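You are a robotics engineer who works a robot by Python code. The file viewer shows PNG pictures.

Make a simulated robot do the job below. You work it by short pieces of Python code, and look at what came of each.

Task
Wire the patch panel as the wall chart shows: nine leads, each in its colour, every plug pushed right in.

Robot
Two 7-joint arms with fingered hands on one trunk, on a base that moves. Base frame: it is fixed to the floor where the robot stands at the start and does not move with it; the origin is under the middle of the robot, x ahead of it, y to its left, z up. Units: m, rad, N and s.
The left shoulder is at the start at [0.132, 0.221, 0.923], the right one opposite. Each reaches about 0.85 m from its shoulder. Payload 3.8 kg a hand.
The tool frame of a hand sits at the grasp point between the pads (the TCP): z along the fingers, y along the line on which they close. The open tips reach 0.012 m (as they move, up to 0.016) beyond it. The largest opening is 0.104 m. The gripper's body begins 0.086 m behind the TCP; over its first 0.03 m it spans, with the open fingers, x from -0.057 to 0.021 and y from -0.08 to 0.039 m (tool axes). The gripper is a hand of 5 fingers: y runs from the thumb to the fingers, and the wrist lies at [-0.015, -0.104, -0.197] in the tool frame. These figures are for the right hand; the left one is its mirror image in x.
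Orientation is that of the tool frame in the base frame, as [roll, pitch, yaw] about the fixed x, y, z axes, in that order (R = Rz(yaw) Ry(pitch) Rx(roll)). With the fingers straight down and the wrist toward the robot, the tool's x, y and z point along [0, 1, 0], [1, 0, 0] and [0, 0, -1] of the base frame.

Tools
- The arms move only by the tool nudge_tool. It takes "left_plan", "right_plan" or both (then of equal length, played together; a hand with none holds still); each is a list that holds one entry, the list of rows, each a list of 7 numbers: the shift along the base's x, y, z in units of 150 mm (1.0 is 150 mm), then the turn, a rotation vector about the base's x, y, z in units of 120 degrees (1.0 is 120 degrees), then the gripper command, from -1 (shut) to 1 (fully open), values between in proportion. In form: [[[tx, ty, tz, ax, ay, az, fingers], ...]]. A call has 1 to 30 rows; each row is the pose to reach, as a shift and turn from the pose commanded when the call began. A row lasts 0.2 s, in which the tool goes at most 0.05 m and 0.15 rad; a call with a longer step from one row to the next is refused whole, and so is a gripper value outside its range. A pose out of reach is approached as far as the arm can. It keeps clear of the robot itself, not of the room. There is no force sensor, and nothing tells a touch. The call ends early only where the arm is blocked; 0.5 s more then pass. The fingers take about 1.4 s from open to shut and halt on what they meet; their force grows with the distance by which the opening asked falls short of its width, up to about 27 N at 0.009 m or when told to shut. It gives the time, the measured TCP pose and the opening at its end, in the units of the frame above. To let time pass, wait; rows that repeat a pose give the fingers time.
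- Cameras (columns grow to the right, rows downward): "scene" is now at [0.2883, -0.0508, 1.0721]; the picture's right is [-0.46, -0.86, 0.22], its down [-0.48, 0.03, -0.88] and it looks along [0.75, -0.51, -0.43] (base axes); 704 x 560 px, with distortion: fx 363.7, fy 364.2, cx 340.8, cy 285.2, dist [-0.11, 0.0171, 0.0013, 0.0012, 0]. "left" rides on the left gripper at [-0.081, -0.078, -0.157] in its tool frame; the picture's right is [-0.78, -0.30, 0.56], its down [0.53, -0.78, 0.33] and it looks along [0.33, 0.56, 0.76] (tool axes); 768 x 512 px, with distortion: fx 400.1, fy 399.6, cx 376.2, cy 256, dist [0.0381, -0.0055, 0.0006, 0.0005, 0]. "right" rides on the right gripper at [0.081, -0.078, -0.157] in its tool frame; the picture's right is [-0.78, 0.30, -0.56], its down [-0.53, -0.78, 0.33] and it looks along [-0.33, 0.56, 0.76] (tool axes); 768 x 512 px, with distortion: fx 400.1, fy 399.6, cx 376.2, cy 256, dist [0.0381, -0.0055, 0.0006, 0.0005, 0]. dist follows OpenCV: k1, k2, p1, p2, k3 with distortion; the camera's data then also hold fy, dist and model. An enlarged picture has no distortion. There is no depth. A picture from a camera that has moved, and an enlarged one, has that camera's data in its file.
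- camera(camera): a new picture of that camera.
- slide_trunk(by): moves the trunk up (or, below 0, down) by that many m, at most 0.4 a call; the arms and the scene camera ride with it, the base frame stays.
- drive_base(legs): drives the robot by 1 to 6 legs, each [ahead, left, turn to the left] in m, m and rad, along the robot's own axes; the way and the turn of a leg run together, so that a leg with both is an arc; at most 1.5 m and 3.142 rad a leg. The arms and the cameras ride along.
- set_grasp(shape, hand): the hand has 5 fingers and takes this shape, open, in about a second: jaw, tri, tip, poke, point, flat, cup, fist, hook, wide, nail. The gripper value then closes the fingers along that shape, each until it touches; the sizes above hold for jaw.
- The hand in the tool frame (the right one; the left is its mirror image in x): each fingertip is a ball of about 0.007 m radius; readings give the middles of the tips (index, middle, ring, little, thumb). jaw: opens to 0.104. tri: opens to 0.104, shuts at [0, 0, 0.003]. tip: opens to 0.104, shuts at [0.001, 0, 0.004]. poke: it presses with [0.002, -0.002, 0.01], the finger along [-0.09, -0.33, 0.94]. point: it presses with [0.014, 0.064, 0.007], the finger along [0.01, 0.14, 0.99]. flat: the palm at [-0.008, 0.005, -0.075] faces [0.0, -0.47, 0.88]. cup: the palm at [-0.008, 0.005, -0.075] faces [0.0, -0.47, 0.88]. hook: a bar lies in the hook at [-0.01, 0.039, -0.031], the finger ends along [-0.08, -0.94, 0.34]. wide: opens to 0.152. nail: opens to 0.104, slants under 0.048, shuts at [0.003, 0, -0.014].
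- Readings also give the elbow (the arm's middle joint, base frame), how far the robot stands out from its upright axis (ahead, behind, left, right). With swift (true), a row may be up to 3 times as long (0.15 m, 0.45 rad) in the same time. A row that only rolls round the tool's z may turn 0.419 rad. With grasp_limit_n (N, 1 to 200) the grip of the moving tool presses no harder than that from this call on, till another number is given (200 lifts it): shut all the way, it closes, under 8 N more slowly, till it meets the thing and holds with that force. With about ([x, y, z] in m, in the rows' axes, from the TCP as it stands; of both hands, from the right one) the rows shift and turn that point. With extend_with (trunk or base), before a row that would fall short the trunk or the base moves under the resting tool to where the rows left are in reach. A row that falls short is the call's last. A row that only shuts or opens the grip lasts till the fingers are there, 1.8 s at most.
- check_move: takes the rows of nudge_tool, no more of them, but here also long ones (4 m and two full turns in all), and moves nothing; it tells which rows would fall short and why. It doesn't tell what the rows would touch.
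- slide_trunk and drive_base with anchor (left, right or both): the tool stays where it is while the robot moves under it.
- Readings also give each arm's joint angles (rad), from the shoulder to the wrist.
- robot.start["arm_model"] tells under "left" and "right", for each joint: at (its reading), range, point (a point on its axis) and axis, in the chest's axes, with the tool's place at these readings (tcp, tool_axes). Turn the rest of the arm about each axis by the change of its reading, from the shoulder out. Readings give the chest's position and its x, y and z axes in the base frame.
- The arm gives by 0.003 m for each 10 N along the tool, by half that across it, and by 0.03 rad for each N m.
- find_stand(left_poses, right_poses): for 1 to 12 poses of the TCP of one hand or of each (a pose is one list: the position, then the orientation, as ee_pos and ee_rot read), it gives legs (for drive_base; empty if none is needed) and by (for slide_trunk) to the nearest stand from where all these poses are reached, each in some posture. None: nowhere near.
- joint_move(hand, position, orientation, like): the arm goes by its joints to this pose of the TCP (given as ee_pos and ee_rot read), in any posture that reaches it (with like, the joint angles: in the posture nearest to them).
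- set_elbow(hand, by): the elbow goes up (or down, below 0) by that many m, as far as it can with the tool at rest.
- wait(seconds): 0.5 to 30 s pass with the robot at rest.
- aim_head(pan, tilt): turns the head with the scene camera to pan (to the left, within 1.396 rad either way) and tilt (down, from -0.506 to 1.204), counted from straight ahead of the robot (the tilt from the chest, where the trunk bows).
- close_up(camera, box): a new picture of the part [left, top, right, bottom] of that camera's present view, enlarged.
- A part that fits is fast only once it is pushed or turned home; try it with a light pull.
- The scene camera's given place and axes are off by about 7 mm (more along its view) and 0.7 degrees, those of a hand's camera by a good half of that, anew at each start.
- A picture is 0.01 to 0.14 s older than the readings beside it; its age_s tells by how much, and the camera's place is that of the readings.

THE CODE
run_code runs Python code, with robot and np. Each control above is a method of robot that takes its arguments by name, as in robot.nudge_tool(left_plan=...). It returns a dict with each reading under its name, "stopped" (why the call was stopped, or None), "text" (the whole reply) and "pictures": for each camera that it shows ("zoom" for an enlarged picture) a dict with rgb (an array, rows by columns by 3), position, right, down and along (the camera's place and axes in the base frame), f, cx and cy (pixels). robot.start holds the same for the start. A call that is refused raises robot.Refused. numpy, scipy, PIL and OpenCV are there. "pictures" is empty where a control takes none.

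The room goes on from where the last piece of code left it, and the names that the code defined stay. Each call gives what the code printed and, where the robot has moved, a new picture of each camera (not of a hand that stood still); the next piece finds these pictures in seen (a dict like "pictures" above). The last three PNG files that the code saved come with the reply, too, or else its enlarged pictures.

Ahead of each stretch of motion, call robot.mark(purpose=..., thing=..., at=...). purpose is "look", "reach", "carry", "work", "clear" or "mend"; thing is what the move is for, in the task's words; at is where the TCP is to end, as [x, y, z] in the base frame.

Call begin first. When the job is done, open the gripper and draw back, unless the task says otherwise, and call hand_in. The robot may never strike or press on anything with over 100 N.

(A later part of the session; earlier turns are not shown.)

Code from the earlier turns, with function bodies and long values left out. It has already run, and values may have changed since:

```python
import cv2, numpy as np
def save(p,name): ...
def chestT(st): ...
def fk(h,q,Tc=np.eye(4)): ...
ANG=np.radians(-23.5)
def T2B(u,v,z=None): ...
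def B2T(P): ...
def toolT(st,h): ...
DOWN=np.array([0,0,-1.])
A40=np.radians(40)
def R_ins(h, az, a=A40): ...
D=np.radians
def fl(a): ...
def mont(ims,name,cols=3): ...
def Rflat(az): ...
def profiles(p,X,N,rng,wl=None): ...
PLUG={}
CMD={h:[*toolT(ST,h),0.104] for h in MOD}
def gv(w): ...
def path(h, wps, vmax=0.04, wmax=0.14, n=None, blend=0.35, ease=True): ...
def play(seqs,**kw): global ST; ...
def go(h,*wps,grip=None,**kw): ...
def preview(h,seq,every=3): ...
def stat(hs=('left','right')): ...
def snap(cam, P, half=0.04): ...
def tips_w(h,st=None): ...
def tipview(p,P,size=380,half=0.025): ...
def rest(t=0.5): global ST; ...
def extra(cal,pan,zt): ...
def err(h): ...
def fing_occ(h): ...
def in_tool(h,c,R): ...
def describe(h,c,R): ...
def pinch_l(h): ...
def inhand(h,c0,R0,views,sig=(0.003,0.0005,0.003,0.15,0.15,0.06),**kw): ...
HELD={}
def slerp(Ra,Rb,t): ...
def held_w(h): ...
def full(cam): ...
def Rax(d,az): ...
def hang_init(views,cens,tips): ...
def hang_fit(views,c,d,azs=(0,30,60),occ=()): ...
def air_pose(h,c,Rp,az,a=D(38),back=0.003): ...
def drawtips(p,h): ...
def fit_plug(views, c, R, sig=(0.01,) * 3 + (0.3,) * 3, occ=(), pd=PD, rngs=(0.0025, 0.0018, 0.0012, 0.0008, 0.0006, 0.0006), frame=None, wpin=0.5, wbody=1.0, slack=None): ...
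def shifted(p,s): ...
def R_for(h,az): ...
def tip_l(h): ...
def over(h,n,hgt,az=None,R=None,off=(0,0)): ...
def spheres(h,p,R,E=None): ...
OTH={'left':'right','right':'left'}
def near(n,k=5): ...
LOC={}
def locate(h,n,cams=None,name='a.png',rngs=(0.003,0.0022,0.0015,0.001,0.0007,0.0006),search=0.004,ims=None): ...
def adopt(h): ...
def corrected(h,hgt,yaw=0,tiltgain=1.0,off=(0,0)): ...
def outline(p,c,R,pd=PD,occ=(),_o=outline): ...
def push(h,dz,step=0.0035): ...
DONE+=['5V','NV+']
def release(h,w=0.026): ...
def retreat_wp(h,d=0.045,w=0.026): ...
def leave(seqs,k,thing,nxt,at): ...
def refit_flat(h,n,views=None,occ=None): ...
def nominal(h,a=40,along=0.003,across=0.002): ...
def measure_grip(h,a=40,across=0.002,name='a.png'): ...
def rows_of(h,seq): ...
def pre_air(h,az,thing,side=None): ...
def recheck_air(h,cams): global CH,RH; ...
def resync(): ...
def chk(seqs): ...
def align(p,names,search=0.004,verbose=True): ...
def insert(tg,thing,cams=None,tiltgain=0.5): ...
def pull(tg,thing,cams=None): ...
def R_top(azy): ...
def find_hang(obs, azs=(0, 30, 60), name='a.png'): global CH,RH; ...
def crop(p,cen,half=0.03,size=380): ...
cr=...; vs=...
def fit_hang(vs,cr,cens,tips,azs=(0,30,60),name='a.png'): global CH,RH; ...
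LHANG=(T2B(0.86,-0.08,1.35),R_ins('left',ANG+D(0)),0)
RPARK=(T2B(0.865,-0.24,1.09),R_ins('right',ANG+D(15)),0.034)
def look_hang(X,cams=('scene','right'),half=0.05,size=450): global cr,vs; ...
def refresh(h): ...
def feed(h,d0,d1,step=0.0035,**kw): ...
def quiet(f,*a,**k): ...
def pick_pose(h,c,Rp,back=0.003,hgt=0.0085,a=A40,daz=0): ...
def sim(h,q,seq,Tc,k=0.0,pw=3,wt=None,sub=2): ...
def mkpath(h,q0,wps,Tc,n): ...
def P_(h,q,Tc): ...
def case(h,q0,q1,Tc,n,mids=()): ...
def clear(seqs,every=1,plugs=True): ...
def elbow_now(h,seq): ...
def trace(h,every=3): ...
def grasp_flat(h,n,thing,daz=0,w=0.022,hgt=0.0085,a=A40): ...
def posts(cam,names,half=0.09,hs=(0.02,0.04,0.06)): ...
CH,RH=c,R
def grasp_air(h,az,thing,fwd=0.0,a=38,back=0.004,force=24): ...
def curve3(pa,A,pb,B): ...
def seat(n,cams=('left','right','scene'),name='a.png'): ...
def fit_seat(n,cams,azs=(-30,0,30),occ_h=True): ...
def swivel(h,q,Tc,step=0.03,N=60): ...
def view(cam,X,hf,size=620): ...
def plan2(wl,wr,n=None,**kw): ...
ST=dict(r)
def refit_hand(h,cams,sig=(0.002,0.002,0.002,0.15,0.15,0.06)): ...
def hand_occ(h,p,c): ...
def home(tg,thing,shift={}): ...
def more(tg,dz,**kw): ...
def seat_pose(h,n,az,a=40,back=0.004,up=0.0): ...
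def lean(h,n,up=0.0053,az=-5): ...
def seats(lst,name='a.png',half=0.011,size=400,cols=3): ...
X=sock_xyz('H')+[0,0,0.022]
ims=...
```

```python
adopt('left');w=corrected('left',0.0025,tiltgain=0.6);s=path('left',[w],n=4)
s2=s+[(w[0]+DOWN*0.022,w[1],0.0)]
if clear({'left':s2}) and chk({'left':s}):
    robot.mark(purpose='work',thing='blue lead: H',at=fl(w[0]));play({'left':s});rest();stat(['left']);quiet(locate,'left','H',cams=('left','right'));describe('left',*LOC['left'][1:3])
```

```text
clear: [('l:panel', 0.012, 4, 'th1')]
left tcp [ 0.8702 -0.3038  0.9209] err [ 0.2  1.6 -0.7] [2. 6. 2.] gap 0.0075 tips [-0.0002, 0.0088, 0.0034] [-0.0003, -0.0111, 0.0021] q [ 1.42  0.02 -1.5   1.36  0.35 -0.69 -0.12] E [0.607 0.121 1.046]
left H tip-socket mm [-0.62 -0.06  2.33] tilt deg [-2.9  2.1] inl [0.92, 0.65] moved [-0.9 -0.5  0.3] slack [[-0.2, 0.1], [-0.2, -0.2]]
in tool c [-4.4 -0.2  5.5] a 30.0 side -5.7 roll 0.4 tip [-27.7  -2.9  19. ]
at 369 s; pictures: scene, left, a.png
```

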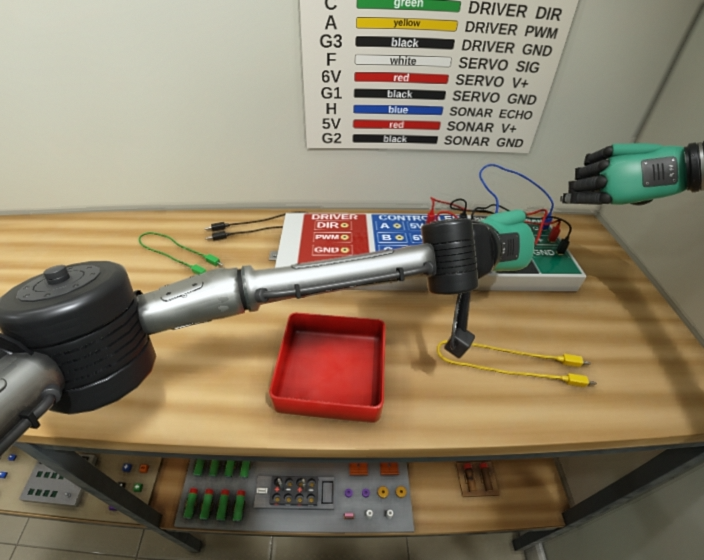

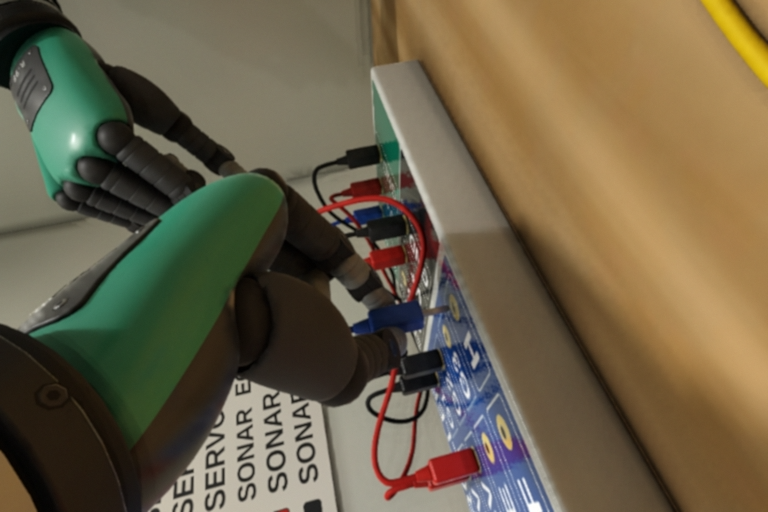

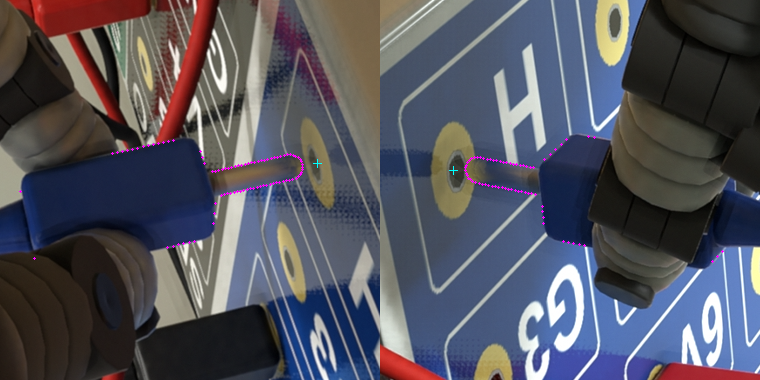

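```python
def enter(tg,thing,cams={},tiltgain=0.4):
    for h in tg: adopt(h)
    robot.mark(purpose='work',thing=thing,at=fl(corrected(next(iter(tg)),-0.014)[0]))
    play({h:feed(h,0.0015,-0.0055,tiltgain=tiltgain) for h in tg});ims=[];ok=True
    for h,n in tg.items():
        off,t=locate(h,n,cams=cams.get(h),ims=ims);ok&=off[2]<-0.0022 and np.linalg.norm(off[:2])<0.002;enter.tilt[h]=t
    mont(ims,'a.png');print('ENTERED' if ok else 'NOT ENTERED');return ok
enter.tilt={}
def home(tg,bias=0.0018,dz=0.0215,force=24):
    S={}
    for h in tg:
        adopt(h);t=np.clip(np.radians(enter.tilt[h]),-0.07,0.07);d=T2B(t[0]*0.02,t[1]*0.02,0)-CMD[h][1][:,1]*[1,1,0]*bias
        S[h]=[(p+d*min(1,(i+1)/3),R,g) for i,(p,R,g) in enumerate(push(h,dz,0.0036))]
    play(S,grasp_limit_n=force);stat(list(tg));seats([(h,n) for h,n in tg.items()],'b.png',half=0.016)
TG={'left':'H'};CM={'left':('left','right')}
if quiet(enter,TG,'blue lead: H',CM): home(TG)
```

```text
left H tip-socket mm [ 0.28  0.05 -3.81] tilt deg [0.5 2.4] inl [0.88, 0.73] moved [ 0.1  1.2 -0.6] slack [[-0.0, -0.1], [0.0, -0.1]]
ENTERED
left tcp [ 0.8688 -0.3039  0.9013] err [-2.5 -0.8  9. ] [-13.  -6.  -3.] gap 0.0072 tips [-0.0012, 0.0104, 0.0038] [0.0025, -0.0095, 0.0024] q [ 1.34  0.03 -1.49  1.35  0.21 -0.64 -0.07] E [0.597 0.12  1.027]
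at 372 s; pictures: scene, left, a.png, b.png
```

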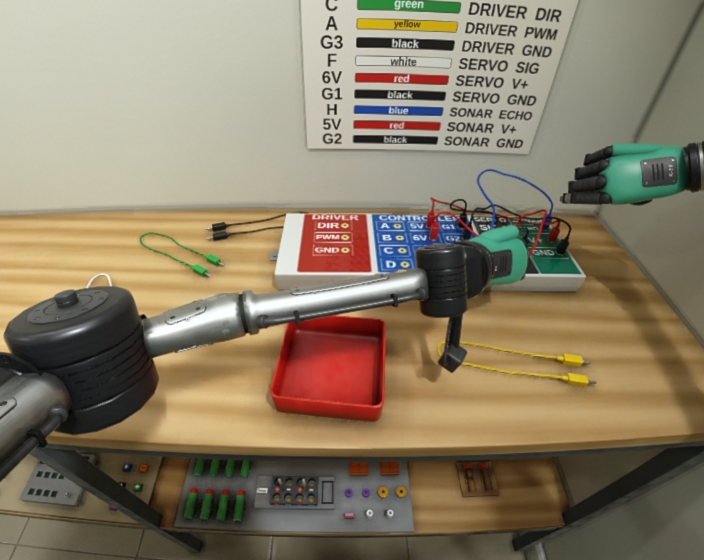

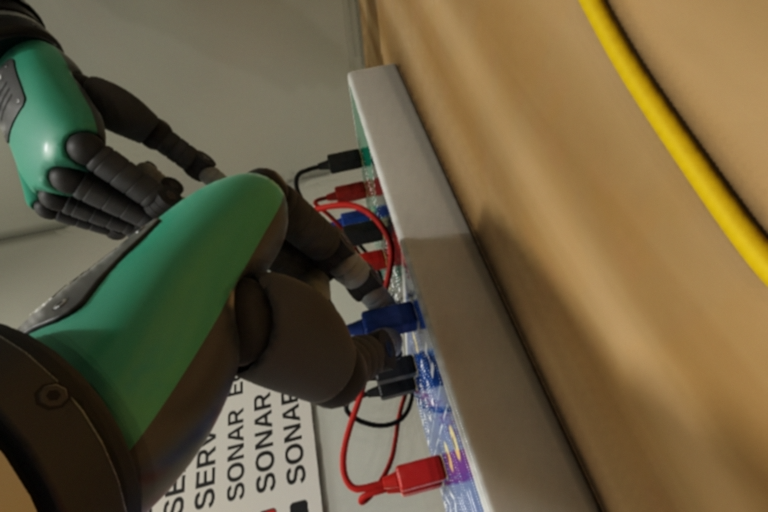

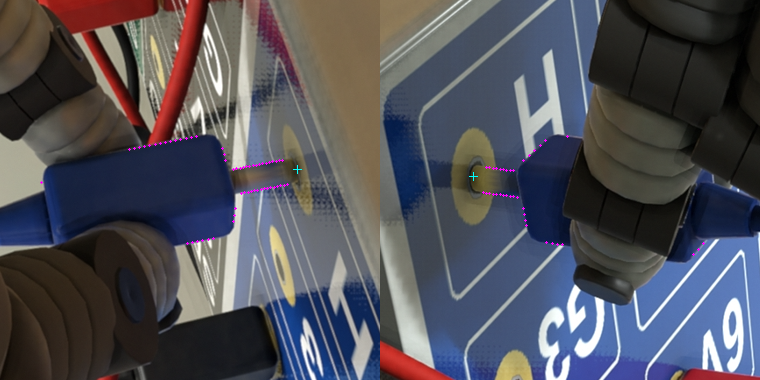

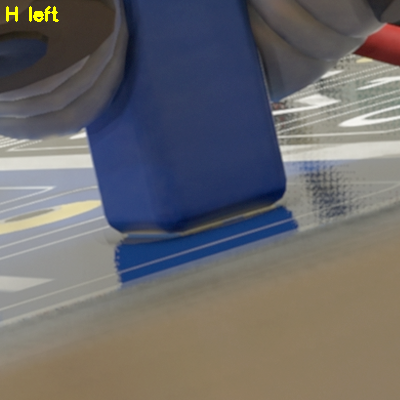

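```python
def tug(tg,thing,dz=0.0142,bias=0.0018):
    robot.mark(purpose='work',thing=thing,at=fl(toolT(ST,next(iter(tg)))[0]))
    S={}
    for h in tg:
        p,R,g=CMD[h];d=[0,0,dz]+R[:,1]*[1,1,0]*bias*0.7;S[h]=[(p+d*k/3,R,g) for k in (1,2,3)]
    play(S);stat(list(tg));seats([(c,n) for h,n in tg.items() for c in (h,OTH[h])],'a.png',cols=2)
    for n in tg.values(): DONE.append(n)
tug(TG,'blue lead: light pull at H')
Pg,Rg=pick_pose('left',*PLUG['ya']);pl_,Rl_,_=CMD['left'];w0=retreat_wp('left',0.045)
wl=[w0,(T2B(0.74,-0.33,0.975),slerp(Rl_,Rg,0.55),0.026),(Pg-0.04*Rg[:,2],Rg,0.026)]
s=path('left',wl);print(len(s),clear({'left':s}),chk({'left':s}));trace('left')
```

```text
left tcp [ 0.8697 -0.3027  0.9043] err [-0.7  1.1 -2.2] [1. 2. 0.] gap 0.0075 tips [-0.0011, 0.0093, 0.0036] [0.0013, -0.0102, 0.0015] q [ 1.36  0.03 -1.5   1.36  0.25 -0.66 -0.09] E [0.599 0.12  1.028]
clear: [('l:panel', 0.025, 0, 'th1'), ('l:p:H', 0.017, 0, 'idx1')]
19 True True
left [(73, [0.6, 0.12, 1.03]), (70, [0.6, 0.13, 1.03]), (61, [0.59, 0.11, 1.01]), (52, [0.58, 0.1, 1.0]), (43, [0.56, 0.08, 0.97]), (33, [0.53, 0.07, 0.93]), (25, [0.5, 0.07, 0.9])] [ 0.74 -0.16 -1.03  1.66  0.22 -1.17  1.23]
at 373 s; pictures: scene, a.png
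```

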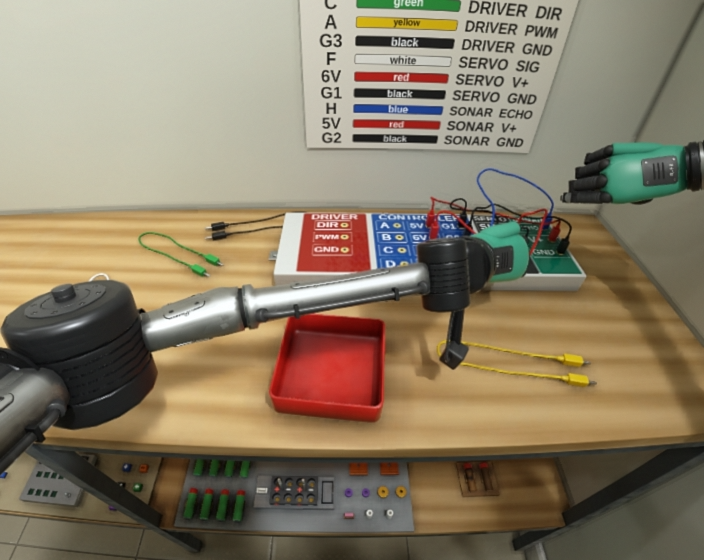

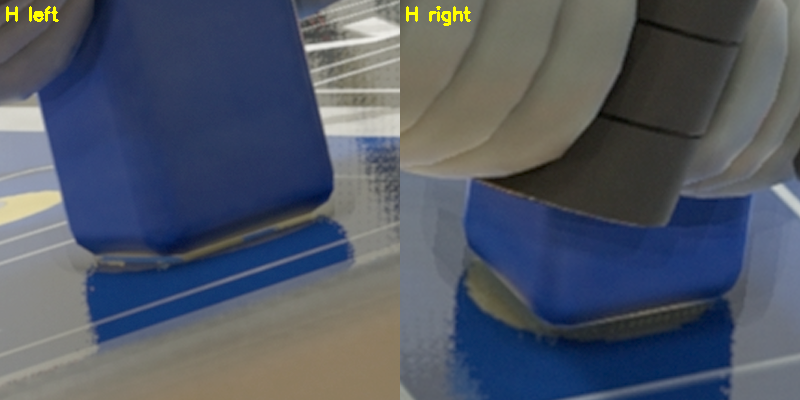

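```python
s2=s+path('left',[(Pg,Rg,0.026)],n=1);print(clear({'left':s2}),np.round(B2T(fk('left',clear.Q['left'][-1],chestT(ST))[2][3]),3))
robot.mark(purpose='clear',thing='blue lead at H',at=fl(w0[0]))
CMD['left'][0]=CMD['left'][0]
p,R,g=CMD['left']
play({'left':[(p-[0,0,0.0015],R,0.026)]})
s=path('left',wl);k=4
play({'left':s[:k]})
robot.mark(purpose='reach',thing='yellow lead',at=fl(Pg));play({'left':s[k:]});rest();stat()
mont(refit_flat('left','ya'),'a.png');seats([('right','H'),('right','ECHO'),('scene','H')],'b.png')
```

```text
clear: [('l:margin', 0.199, 19, 2), ('l:table', 0.009, 19, 'little'), ('l:panel', 0.025, 0, 'th1'), ('l:p:H', 0.017, 0, 'idx1')]
True [0.489 0.057 0.902]
left tcp [ 0.685  -0.3656  0.8898] err [-0.4  0.7 -0.1] [0. 1. 2.] gap 0.0249 tips [0.0003, 0.0198, 0.004] [-0.0003, -0.0209, 0.0028] q [ 1.01 -0.03 -1.26  1.66  0.38 -1.09  1.52] E [0.552 0.105 0.949]
right tcp [ 0.9041 -0.444   0.9946] err [-0.4  1.3 -0.4] [2. 0. 1.] gap 0.0269 tips [0.0004, 0.0195, 0.0037] [-0.0008, -0.021, 0.0031] q [ 0.92  0.91 -0.24  1.3   1.75 -1.36 -2.03] E [ 0.475 -0.525  1.021]
ya [ 0.6773 -0.3969  0.8551] moved [-1.1  0.8 -0. ] az -102.7 [0.89]
at 379 s; pictures: scene, left, a.png, b.png
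```

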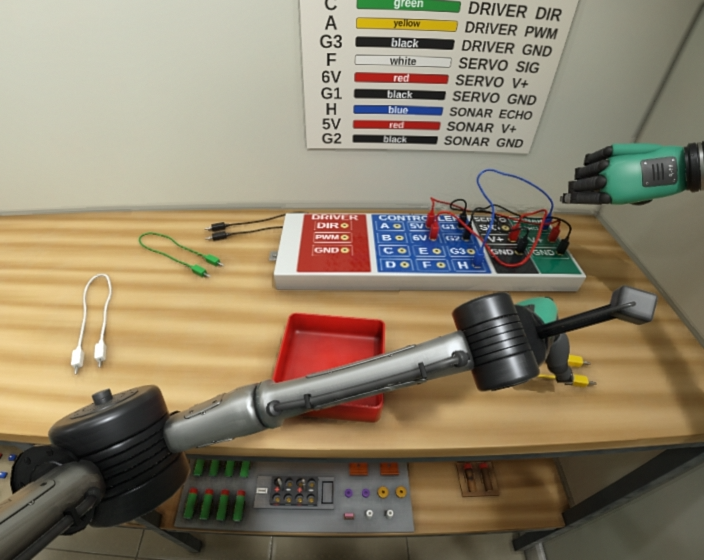

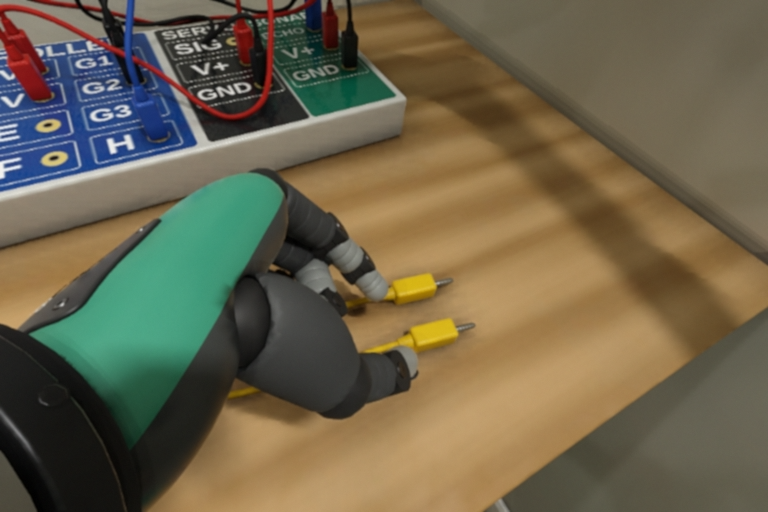

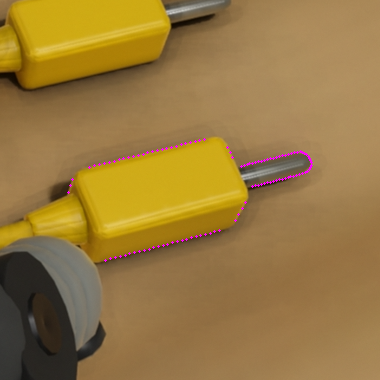

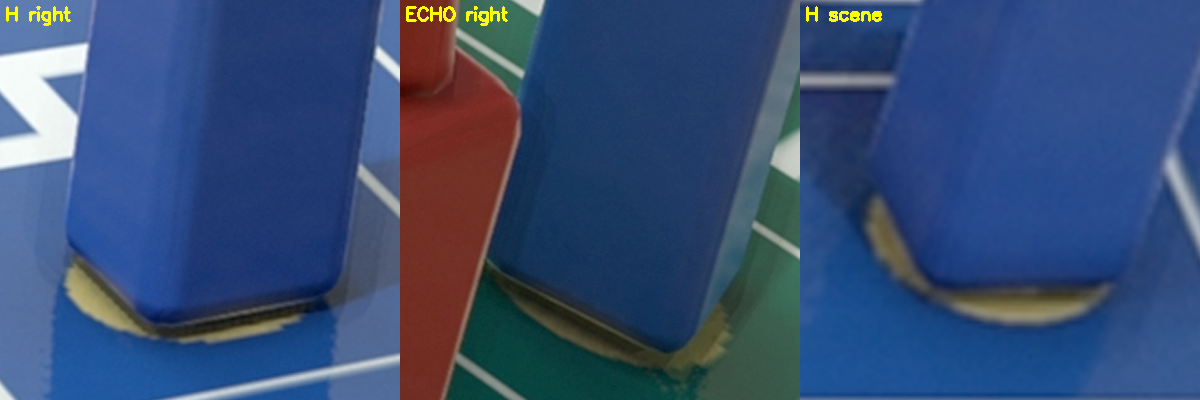

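```python
def grasp_flat(h,n,thing,daz=0,w=0.021,hgt=0.0081,a=A40,back=0.005):
    Pg,Rg=pick_pose(h,*PLUG[n],daz=daz,hgt=hgt,a=a,back=back);Pc=Pg-err(h)*[0.7,0.7,0.6]
    s=path(h,[(Pc,Rg,w)],vmax=0.014)
    if not(clear({h:s}) and chk({h:s})): return
    robot.mark(purpose='reach',thing=thing,at=fl(Pg))
    play({h:s+[(Pc,Rg,w),(Pc,Rg,0.0)]},grasp_limit_n=19);stat([h]);measure_grip(h)
grasp_flat('left','ya','yellow lead')
```

```text
clear: [('l:table', 0.009, 3, 'little')]
left tcp [ 0.6794 -0.388   0.8613] err [-0.2  1.   2.4] [-6.  0.  8.] gap 0.005 tips [-0.0011, 0.0117, 0.0049] [-0.0011, -0.0134, 0.0031] q [ 1.15 -0.06 -1.45  1.56  0.39 -0.97  1.72] E [0.571 0.096 0.975]
in tool c [-4.6 -0.5  9.4] a 41.2 side -0.7 roll 0.2 tip [-24.9  -0.9  27.2]
 inl [0.9] pinch [-1.1 -0.8  4. ] along 6.2 across 1.7
at 381 s; pictures: scene, left, a.png
```

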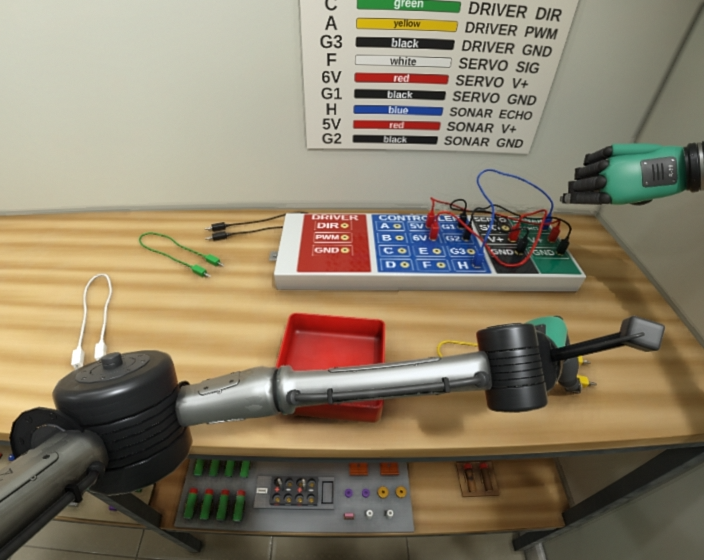

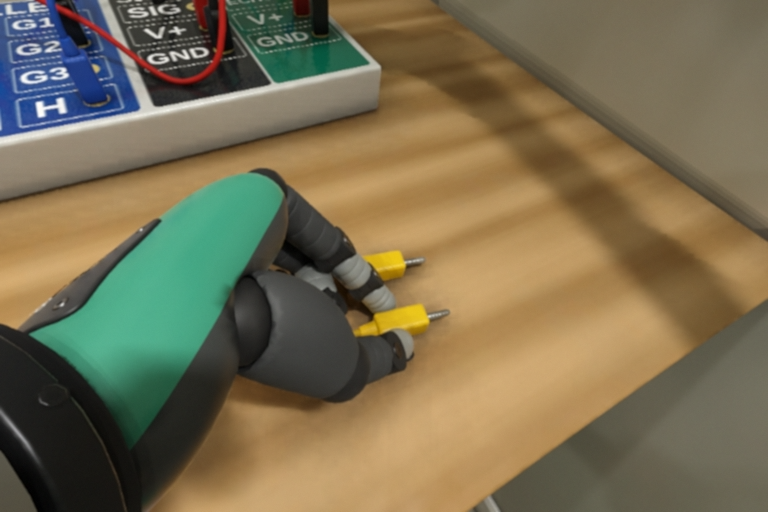

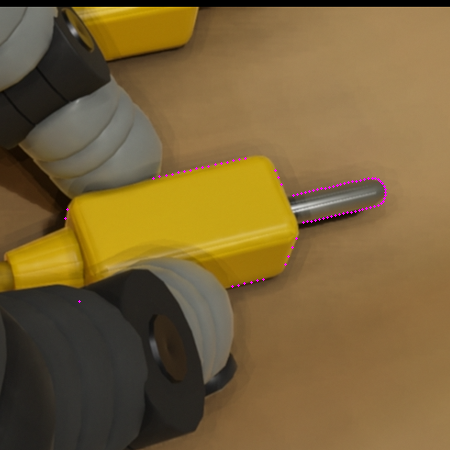

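```python
pl_,Rl_,_=CMD['left'];Rh=LHANG[1]
wl1=[(pl_+T2B(0.003,0.003,0.045),slerp(Rl_,Rh,0.04),0.0,0.02),(T2B(0.715,-0.345,1.05),slerp(Rl_,Rh,0.45),0.0),(T2B(0.745,-0.31,1.22),slerp(Rl_,Rh,0.85),0.0,0.035),(T2B(0.81,-0.16,1.325),Rh,0.0,0.03),(LHANG[0],Rh,0.0,0.02)]
sl=path('left',wl1);n=len(sl);print(n,[round(B2T(x[0])[1],2) for x in sl])
pr_,Rr_,_=CMD['right']
sr=path('right',[(T2B(0.875,-0.425,1.07),slerp(Rr_,RPARK[1],0.3),0.03,0.03),RPARK],n=9)
S={'left':sl,'right':[tuple(CMD['right'])]*(n-7)+sr}
print(clear(S),chk(S));trace('left');trace('right')
```

```text
27 [np.float64(-0.39), np.float64(-0.39), np.float64(-0.38), np.float64(-0.38), np.float64(-0.37), np.float64(-0.36), np.float64(-0.36), np.float64(-0.35), np.float64(-0.34), np.float64(-0.34), np.float64(-0.33), np.float64(-0.33), np.float64(-0.32), np.float64(-0.31), np.float64(-0.3), np.float64(-0.28), np.float64(-0.26), np.float64(-0.24), np.float64(-0.21), np.float64(-0.19), np.float64(-0.17), np.float64(-0.15), np.float64(-0.14), np.float64(-0.12), np.float64(-0.1), np.float64(-0.09), np.float64(-0.08)]
clear: [('l:table', 0.019, 0, 'little'), ('r:side', 0.006, 0, 'wrist')]
True True
left [(63, [0.59, 0.09, 1.01]), (72, [0.61, 0.1, 1.07]), (80, [0.62, 0.1, 1.14]), (87, [0.61, 0.1, 1.2]), (89, [0.6, 0.11, 1.24]), (85, [0.59, 0.15, 1.25]), (79, [0.59, 0.18, 1.25]), (73, [0.59, 0.2, 1.25]), (68, [0.58, 0.21, 1.25])] [ 2.11  0.33 -0.98  1.22  1.48 -1.35 -0.89]
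right [(46, [0.48, -0.53, 1.02]), (45, [0.48, -0.53, 1.02]), (45, [0.48, -0.53, 1.02]), (45, [0.48, -0.53, 1.02]), (45, [0.48, -0.53, 1.02]), (45, [0.48, -0.52, 1.02]), (45, [0.48, -0.52, 1.02]), (45, [0.48, -0.53, 1.03]), (45, [0.49, -0.52, 1.03]), (46, [0.52, -0.49, 1.03])] [ 1.11  0.76 -0.43  1.74  1.56 -1.31 -1.47]
at 381 s; pictures: scene
```

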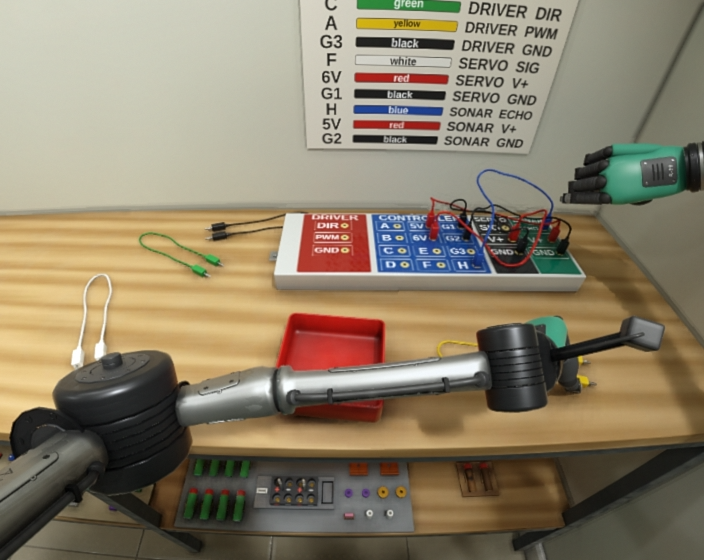

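```python
robot.mark(purpose='carry',thing='yellow lead',at=fl(LHANG[0]))
play(S);rest(4.5);stat()
```

```text
left tcp [ 0.8584 -0.0787  1.3509] err [-1.   1.8  0.9] [-3.  3. -2.] gap 0.0061 tips [-0.0013, 0.0086, 0.0035] [-0.0018, -0.0129, 0.0035] q [ 2.18  0.37 -1.1   1.22  1.59 -1.28 -0.88] E [0.575 0.225 1.268]
right tcp [ 0.8643 -0.2408  1.0902] err [-1.  -0.5  0.2] [ 2.  3. -2.] gap 0.0342 tips [-0.0002, 0.0229, 0.0039] [-0.0006, -0.0242, 0.0022] q [ 1.12  0.78 -0.44  1.74  1.58 -1.3  -1.47] E [ 0.517 -0.496  1.03 ]
at 393 s; pictures: scene, right, left
```

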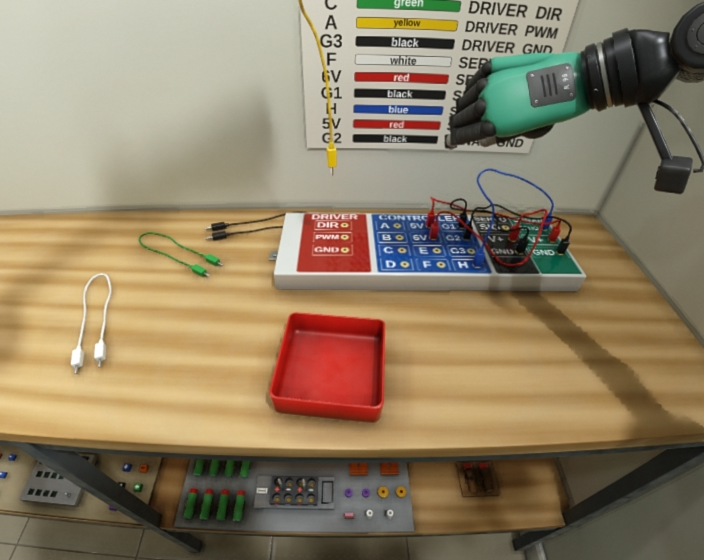

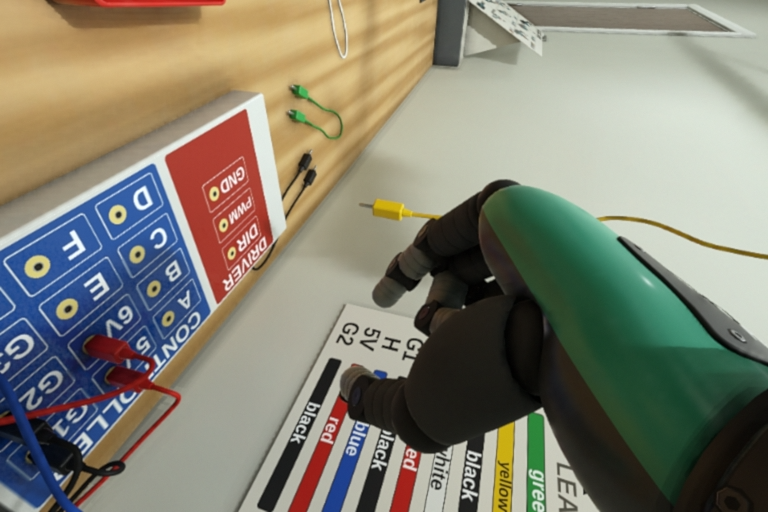

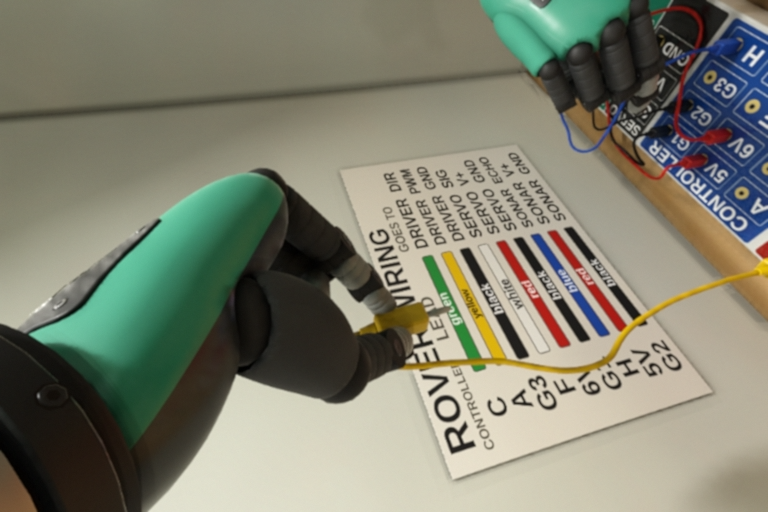

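```python
find_hang({'scene':((332,157),(332,175)),'right':((388,210),(359,205))},name='b.png')
mont(refit_hand('left',['left']),'a.png')
```

```text
tri [ 0.9044 -0.0738  1.0466] [0. 0. 0. 0.]
hang [ 0.9049 -0.0728  1.0463] axis [-0.0363 -0.0246 -0.999 ] face az [(-4, 1.78), (9, 1.92), (-4, 1.77)] [0.98, 0.94]
in tool c [-4.1 -1.6  8.8] a 29.7 side -3.4 roll -1.5 tip [-27.5  -3.2  22.1]
[0.57]
at 393 s; pictures: b.png, a.png
```

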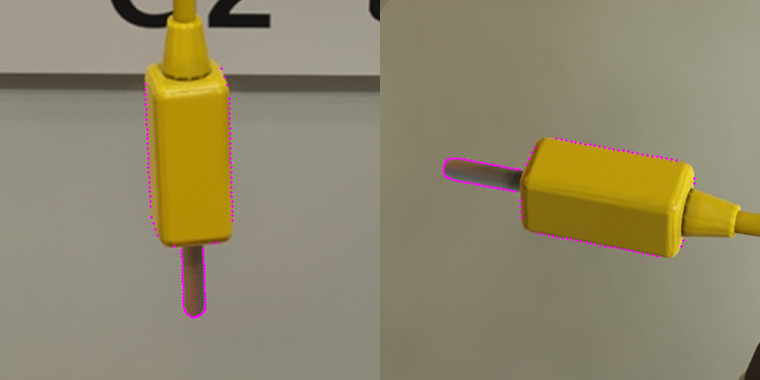

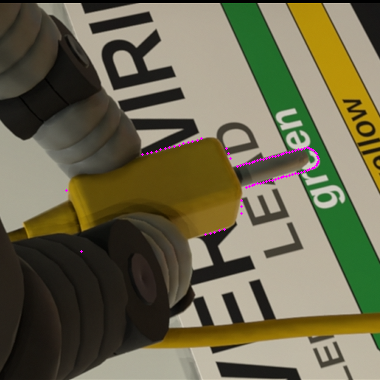

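```python
pre_air('right',9,'yellow lead',side=-0.04);recheck_air('right',['right'])
```

```text
clear: []
right tcp [ 0.8672 -0.0789  1.053 ] err [-1.5  0.  -0.1] [ 3.  2. -4.] gap 0.0301 tips [-0.0003, 0.0234, 0.0051] [0.0005, -0.0234, 0.0031] q [ 1.2   0.48 -0.74  1.79  1.11 -1.17 -1.06] E [ 0.571 -0.419  1.015]
moved [ 0.6 -1.3 -2.8] axis [-0.012  -0.0139 -0.9998] face 10 [0.95]
at 395 s; pictures: scene, right, a.png
```

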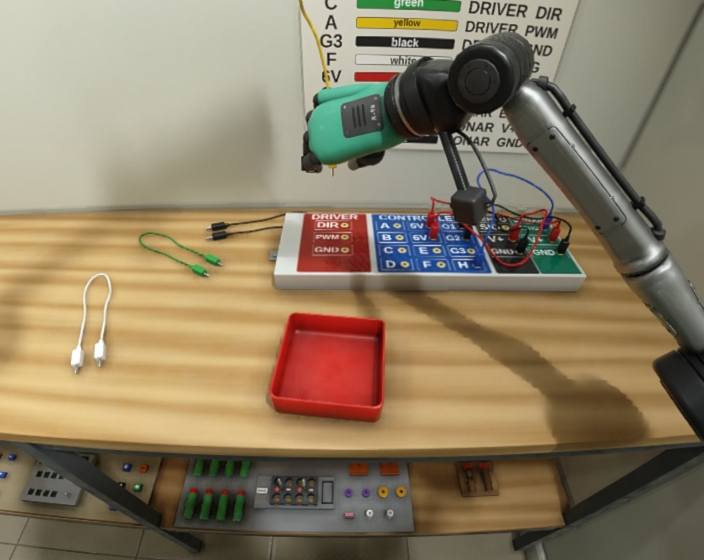

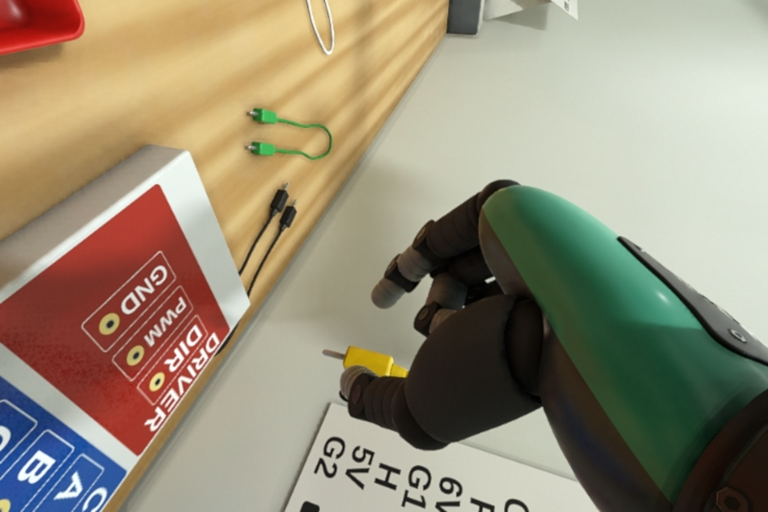

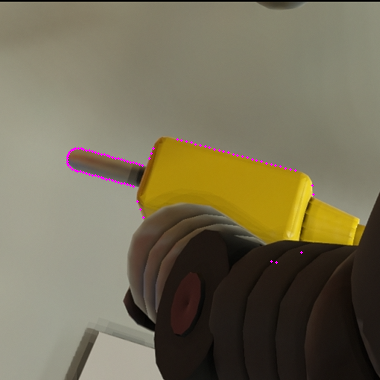

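```python
grasp_air('right',9,None,force=20)
c0,R0_=held_w('left');z=snap('left',c0,0.028);save(crop(z,c0,0.03,600),'b.png');refresh('left')
```

```text
right tcp [ 0.9025 -0.0729  1.0496] err [-1.1  1.4 -0.5] [-2. -0. -1.] gap 0.0039 tips [0.0013, 0.007, 0.0035] [-0.002, -0.0139, 0.0026] q [ 1.23  0.42 -0.74  1.65  1.12 -1.11 -1.18] E [ 0.578 -0.403  1.017]
in tool c [ 1.8 -2.7  4.6] a 38.9 side -5.0 roll 0.8 tip [22.7 -5.1 21.5]
 inl [0.96] pinch [-0.4 -3.4  3. ] along 2.6 across -0.1
in tool c [-5.5 -1.8  8.7] a 24.9 side -4.5 roll -1.6 tip [-29.9  -3.9  20. ]
0.536
at 398 s; pictures: scene, right, a.png, b.png
```

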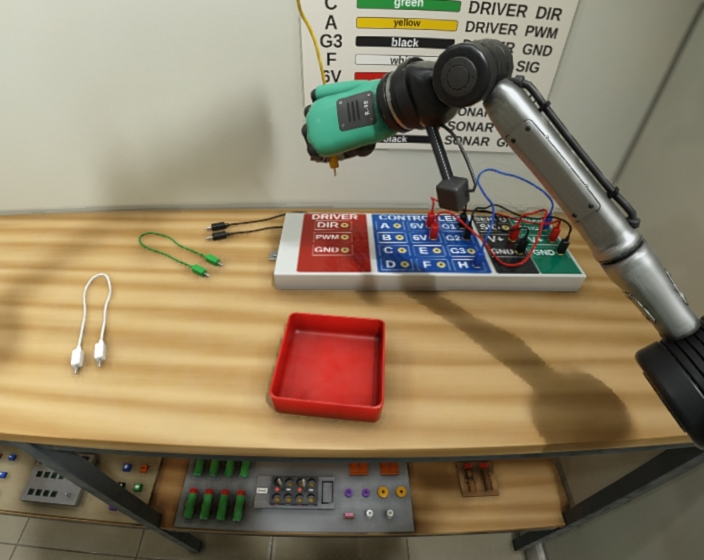

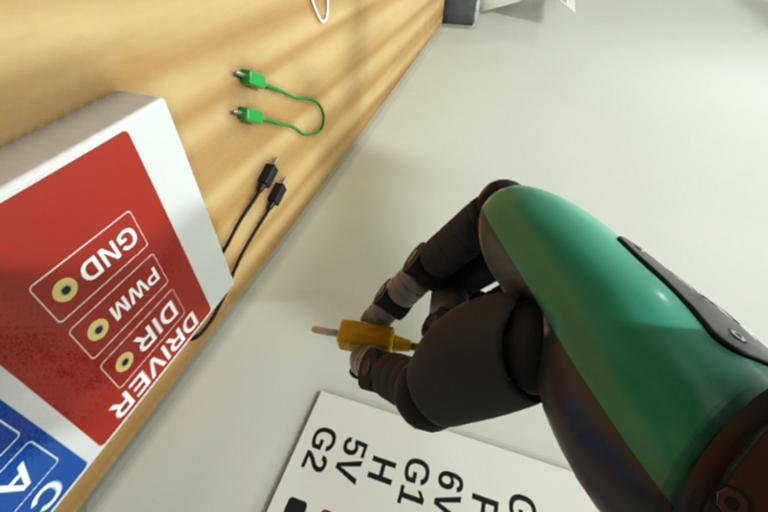

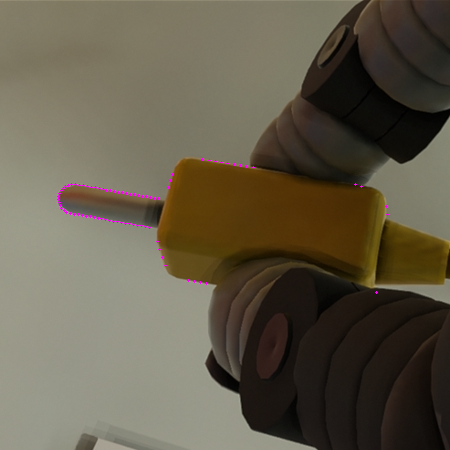

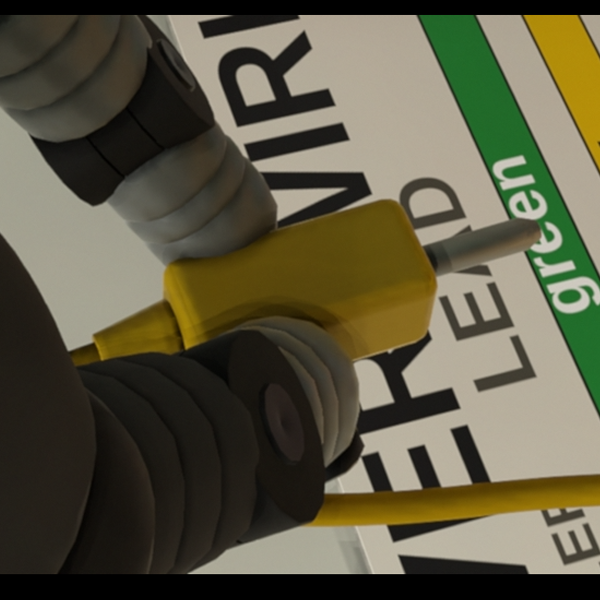

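```python
for azl,azr in ((-25,5),(-30,10),(-20,0)):
    wl=[over('left','PWM',0.006,azl)];wr=[over('right','A',0.006,azr)]
    S={'left':path('left',wl,n=12)[-1:],'right':path('right',wr,n=12)[-1:]}
    keep=dict(ST);Tc=chestT(ST)
    S={'left':path('left',wl,n=12)+[(wl[0][0]+DOWN*0.013,wl[0][1],0)],'right':path('right',wr,n=12)+[(wr[0][0]+DOWN*0.022,wr[0][1],0)]}
    print(azl,azr,clear(S));trace('left',13);trace('right',13)
```

```text
clear: [('l:table', 0.022, 12, 'cam'), ('l:panel', 0.023, 12, 'th1'), ('r:panel', 0.014, 12, 'th1'), ('r:p:5V', 0.014, 12, 'th1'), ('r:p:6V', -0.004, 12, 'th2'), ('h:', 0.024, 9, 'idx1/idx2')]
-25 5 False
left [(59, [0.55, 0.26, 0.99])] [ 1.1   0.51 -0.98  1.35  1.9  -0.64 -2.2 ]
right [(46, [0.54, -0.43, 0.97])] [ 0.98  0.5  -0.65  1.33  1.39 -0.84 -1.68]
clear: [('l:table', 0.022, 12, 'cam'), ('l:panel', 0.023, 12, 'th1'), ('r:panel', 0.014, 12, 'th1'), ('r:p:5V', 0.011, 12, 'th1'), ('r:p:6V', -0.008, 12, 'th2'), ('h:', 0.027, 9, 'idx1/idx2')]
-30 10 False
left [(56, [0.56, 0.25, 0.99])] [ 1.1   0.46 -0.92  1.26  1.96 -0.77 -2.33]
right [(44, [0.54, -0.42, 0.97])] [ 1.    0.48 -0.62  1.26  1.48 -0.91 -1.83]
clear: [('l:table', 0.022, 12, 'cam'), ('l:panel', 0.023, 12, 'th1'), ('r:panel', 0.014, 12, 'th1'), ('r:p:5V', 0.016, 12, 'th1'), ('r:p:6V', 0.001, 12, 'th2'), ('h:', 0.021, 9, 'idx1/idx3')]
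-20 0 False
left [(64, [0.55, 0.27, 1.0])] [ 1.13  0.55 -1.07  1.42  1.81 -0.49 -2.03]
right [(48, [0.53, -0.43, 0.97])] [ 0.97  0.52 -0.68  1.39  1.26 -0.77 -1.51]
at 398 s; pictures: none, as the robot has not moved
```

```python
Rl2=R_ins('left',ANG+D(-22),D(32))
wr=[(T2B(0.955,-0.14,1.03),R_for('right',0),0.0,0.012),over('right','A',0.05,-8,off=(0.005,0.004))+(0.015,),over('right','A',0.006,-8)+(0.012,)]
wl=[(T2B(0.865,-0.03,1.22),slerp(CMD['left'][1],Rl2,0.3),0.0),(T2B(0.895,-0.005,1.08),slerp(CMD['left'][1],Rl2,0.7),0.0),(T2B(0.935,-0.045,0.985),Rl2,0.0,0.025)]
S=plan2(wl,wr);trace('left');trace('right')
if plan2.ok:
    robot.mark(purpose='carry',thing='yellow lead: A and DRIVER PWM',at=fl(wr[-1][0]));play(S);rest(1.0);stat()
    quiet(locate,'right','A',name='a.png');mont(refit_hand('left',['left','scene','right']),'b.png')
```

```text
clear: [('r:p:5V', 0.022, 17, 'th1'), ('r:p:6V', 0.019, 17, 'th1')]
rows 18 span [0.29, 0.25, 0.22, 0.2, 0.19, 0.19, 0.19, 0.18, 0.16] ok True
left [(73, [0.57, 0.27, 1.22]), (72, [0.56, 0.31, 1.17]), (71, [0.55, 0.33, 1.12]), (71, [0.54, 0.33, 1.09]), (69, [0.55, 0.32, 1.06]), (66, [0.56, 0.3, 1.04])] [ 1.31  0.64 -1.05  1.46  1.77 -0.76 -1.82]
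right [(48, [0.57, -0.41, 1.02]), (47, [0.57, -0.42, 1.01]), (47, [0.56, -0.42, 1.01]), (48, [0.55, -0.43, 0.99]), (48, [0.54, -0.43, 0.98]), (49, [0.53, -0.43, 0.97])] [ 0.99  0.54 -0.71  1.49  1.01 -0.76 -1.17]
left tcp [ 0.9341 -0.045   0.9855] err [-0.8  0.4  0.5] [-3. -1. -0.] gap 0.0067 tips [-0.0013, 0.01, 0.0045] [0.0, -0.0121, 0.004] q [ 1.35  0.66 -1.1   1.47  1.81 -0.73 -1.83] E [0.561 0.299 1.051]
right tcp [ 0.9752 -0.1837  0.9229] err [1.  0.4 0.5] [ 1.  5. -3.] gap 0.0038 tips [0.0013, 0.007, 0.0035] [-0.0001, -0.0129, 0.0032] q [ 0.98  0.52 -0.69  1.49  0.99 -0.78 -1.18] E [ 0.538 -0.433  0.97 ]
right A tip-socket mm [-1.62  1.37  4.44] tilt deg [-2.  -0.5] inl [0.95, 0.92, 0.75] moved [-1.4  0.9 -2. ] slack [[-0.5, -0.4], [0.1, -0.8], [-0.0, -0.5]]
in tool c [-4.4 -0.9  9.8] a 28.8 side -4.7 roll -1.1 tip [-28.   -3.1  22.8]
[0.77, 0.51, 0.37]
at 404 s; pictures: scene, right, left, a.png, b.png
```

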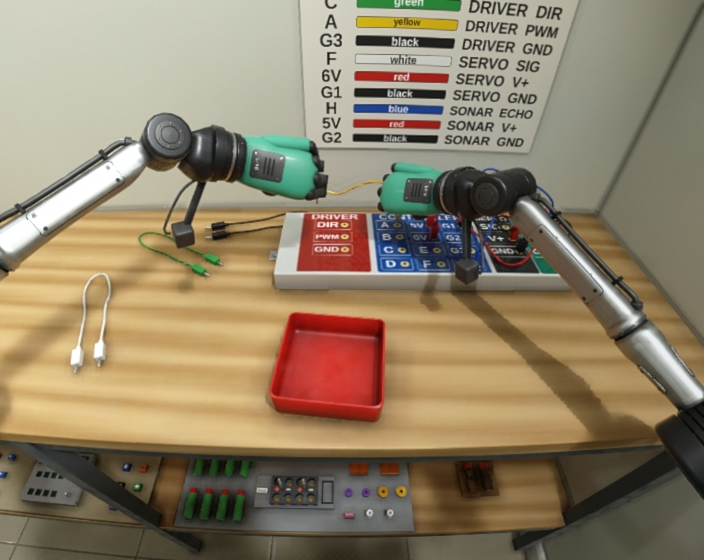

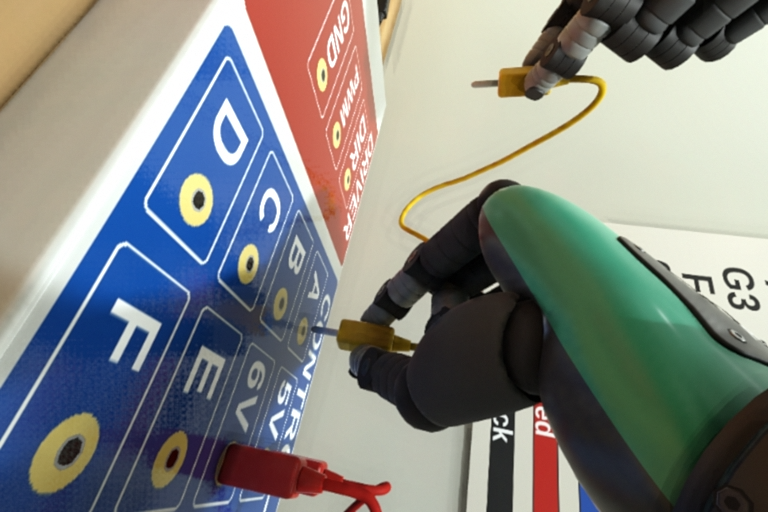

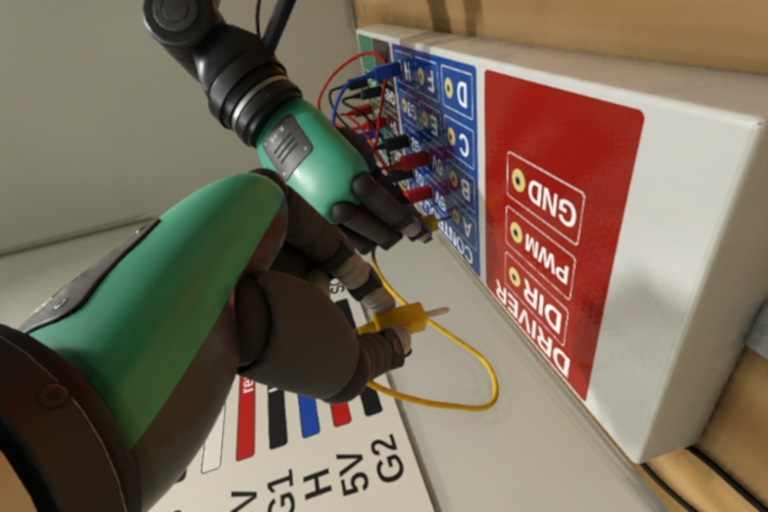

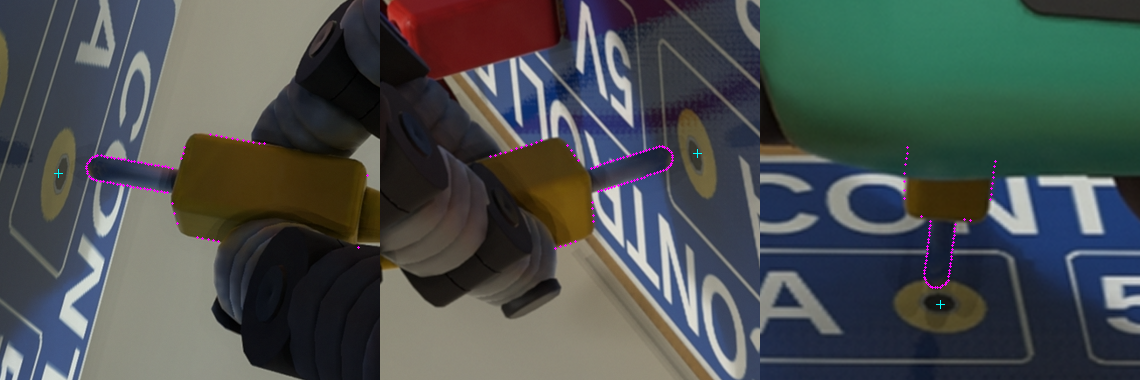

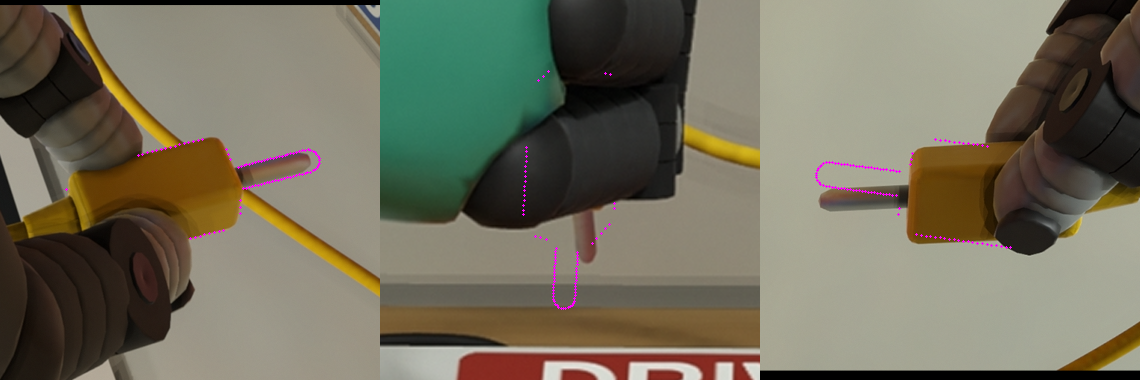

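```python
TG={'right':'A'}
if quiet(enter,TG,'yellow lead: A'): home(TG)
```

```text
right A tip-socket mm [ 0.11  0.   -3.66] tilt deg [-1.1 -0.8] inl [0.91, 0.89, 0.49] moved [ 1.8  0.9 -0.4] slack [[-0.0, -0.4], [-0.2, 0.3], [0.2, 0.1]]
ENTERED
right tcp [ 0.9726 -0.1858  0.9023] err [-1.3  2.9 11.3] [ -3. -14.   0.] gap 0.0027 tips [0.0005, 0.0078, 0.0051] [-0.003, -0.0122, 0.0019] q [ 0.93  0.53 -0.69  1.48  1.   -0.7  -1.23] E [ 0.53 -0.43  0.96]
at 406 s; pictures: scene, right, a.png, b.png
```

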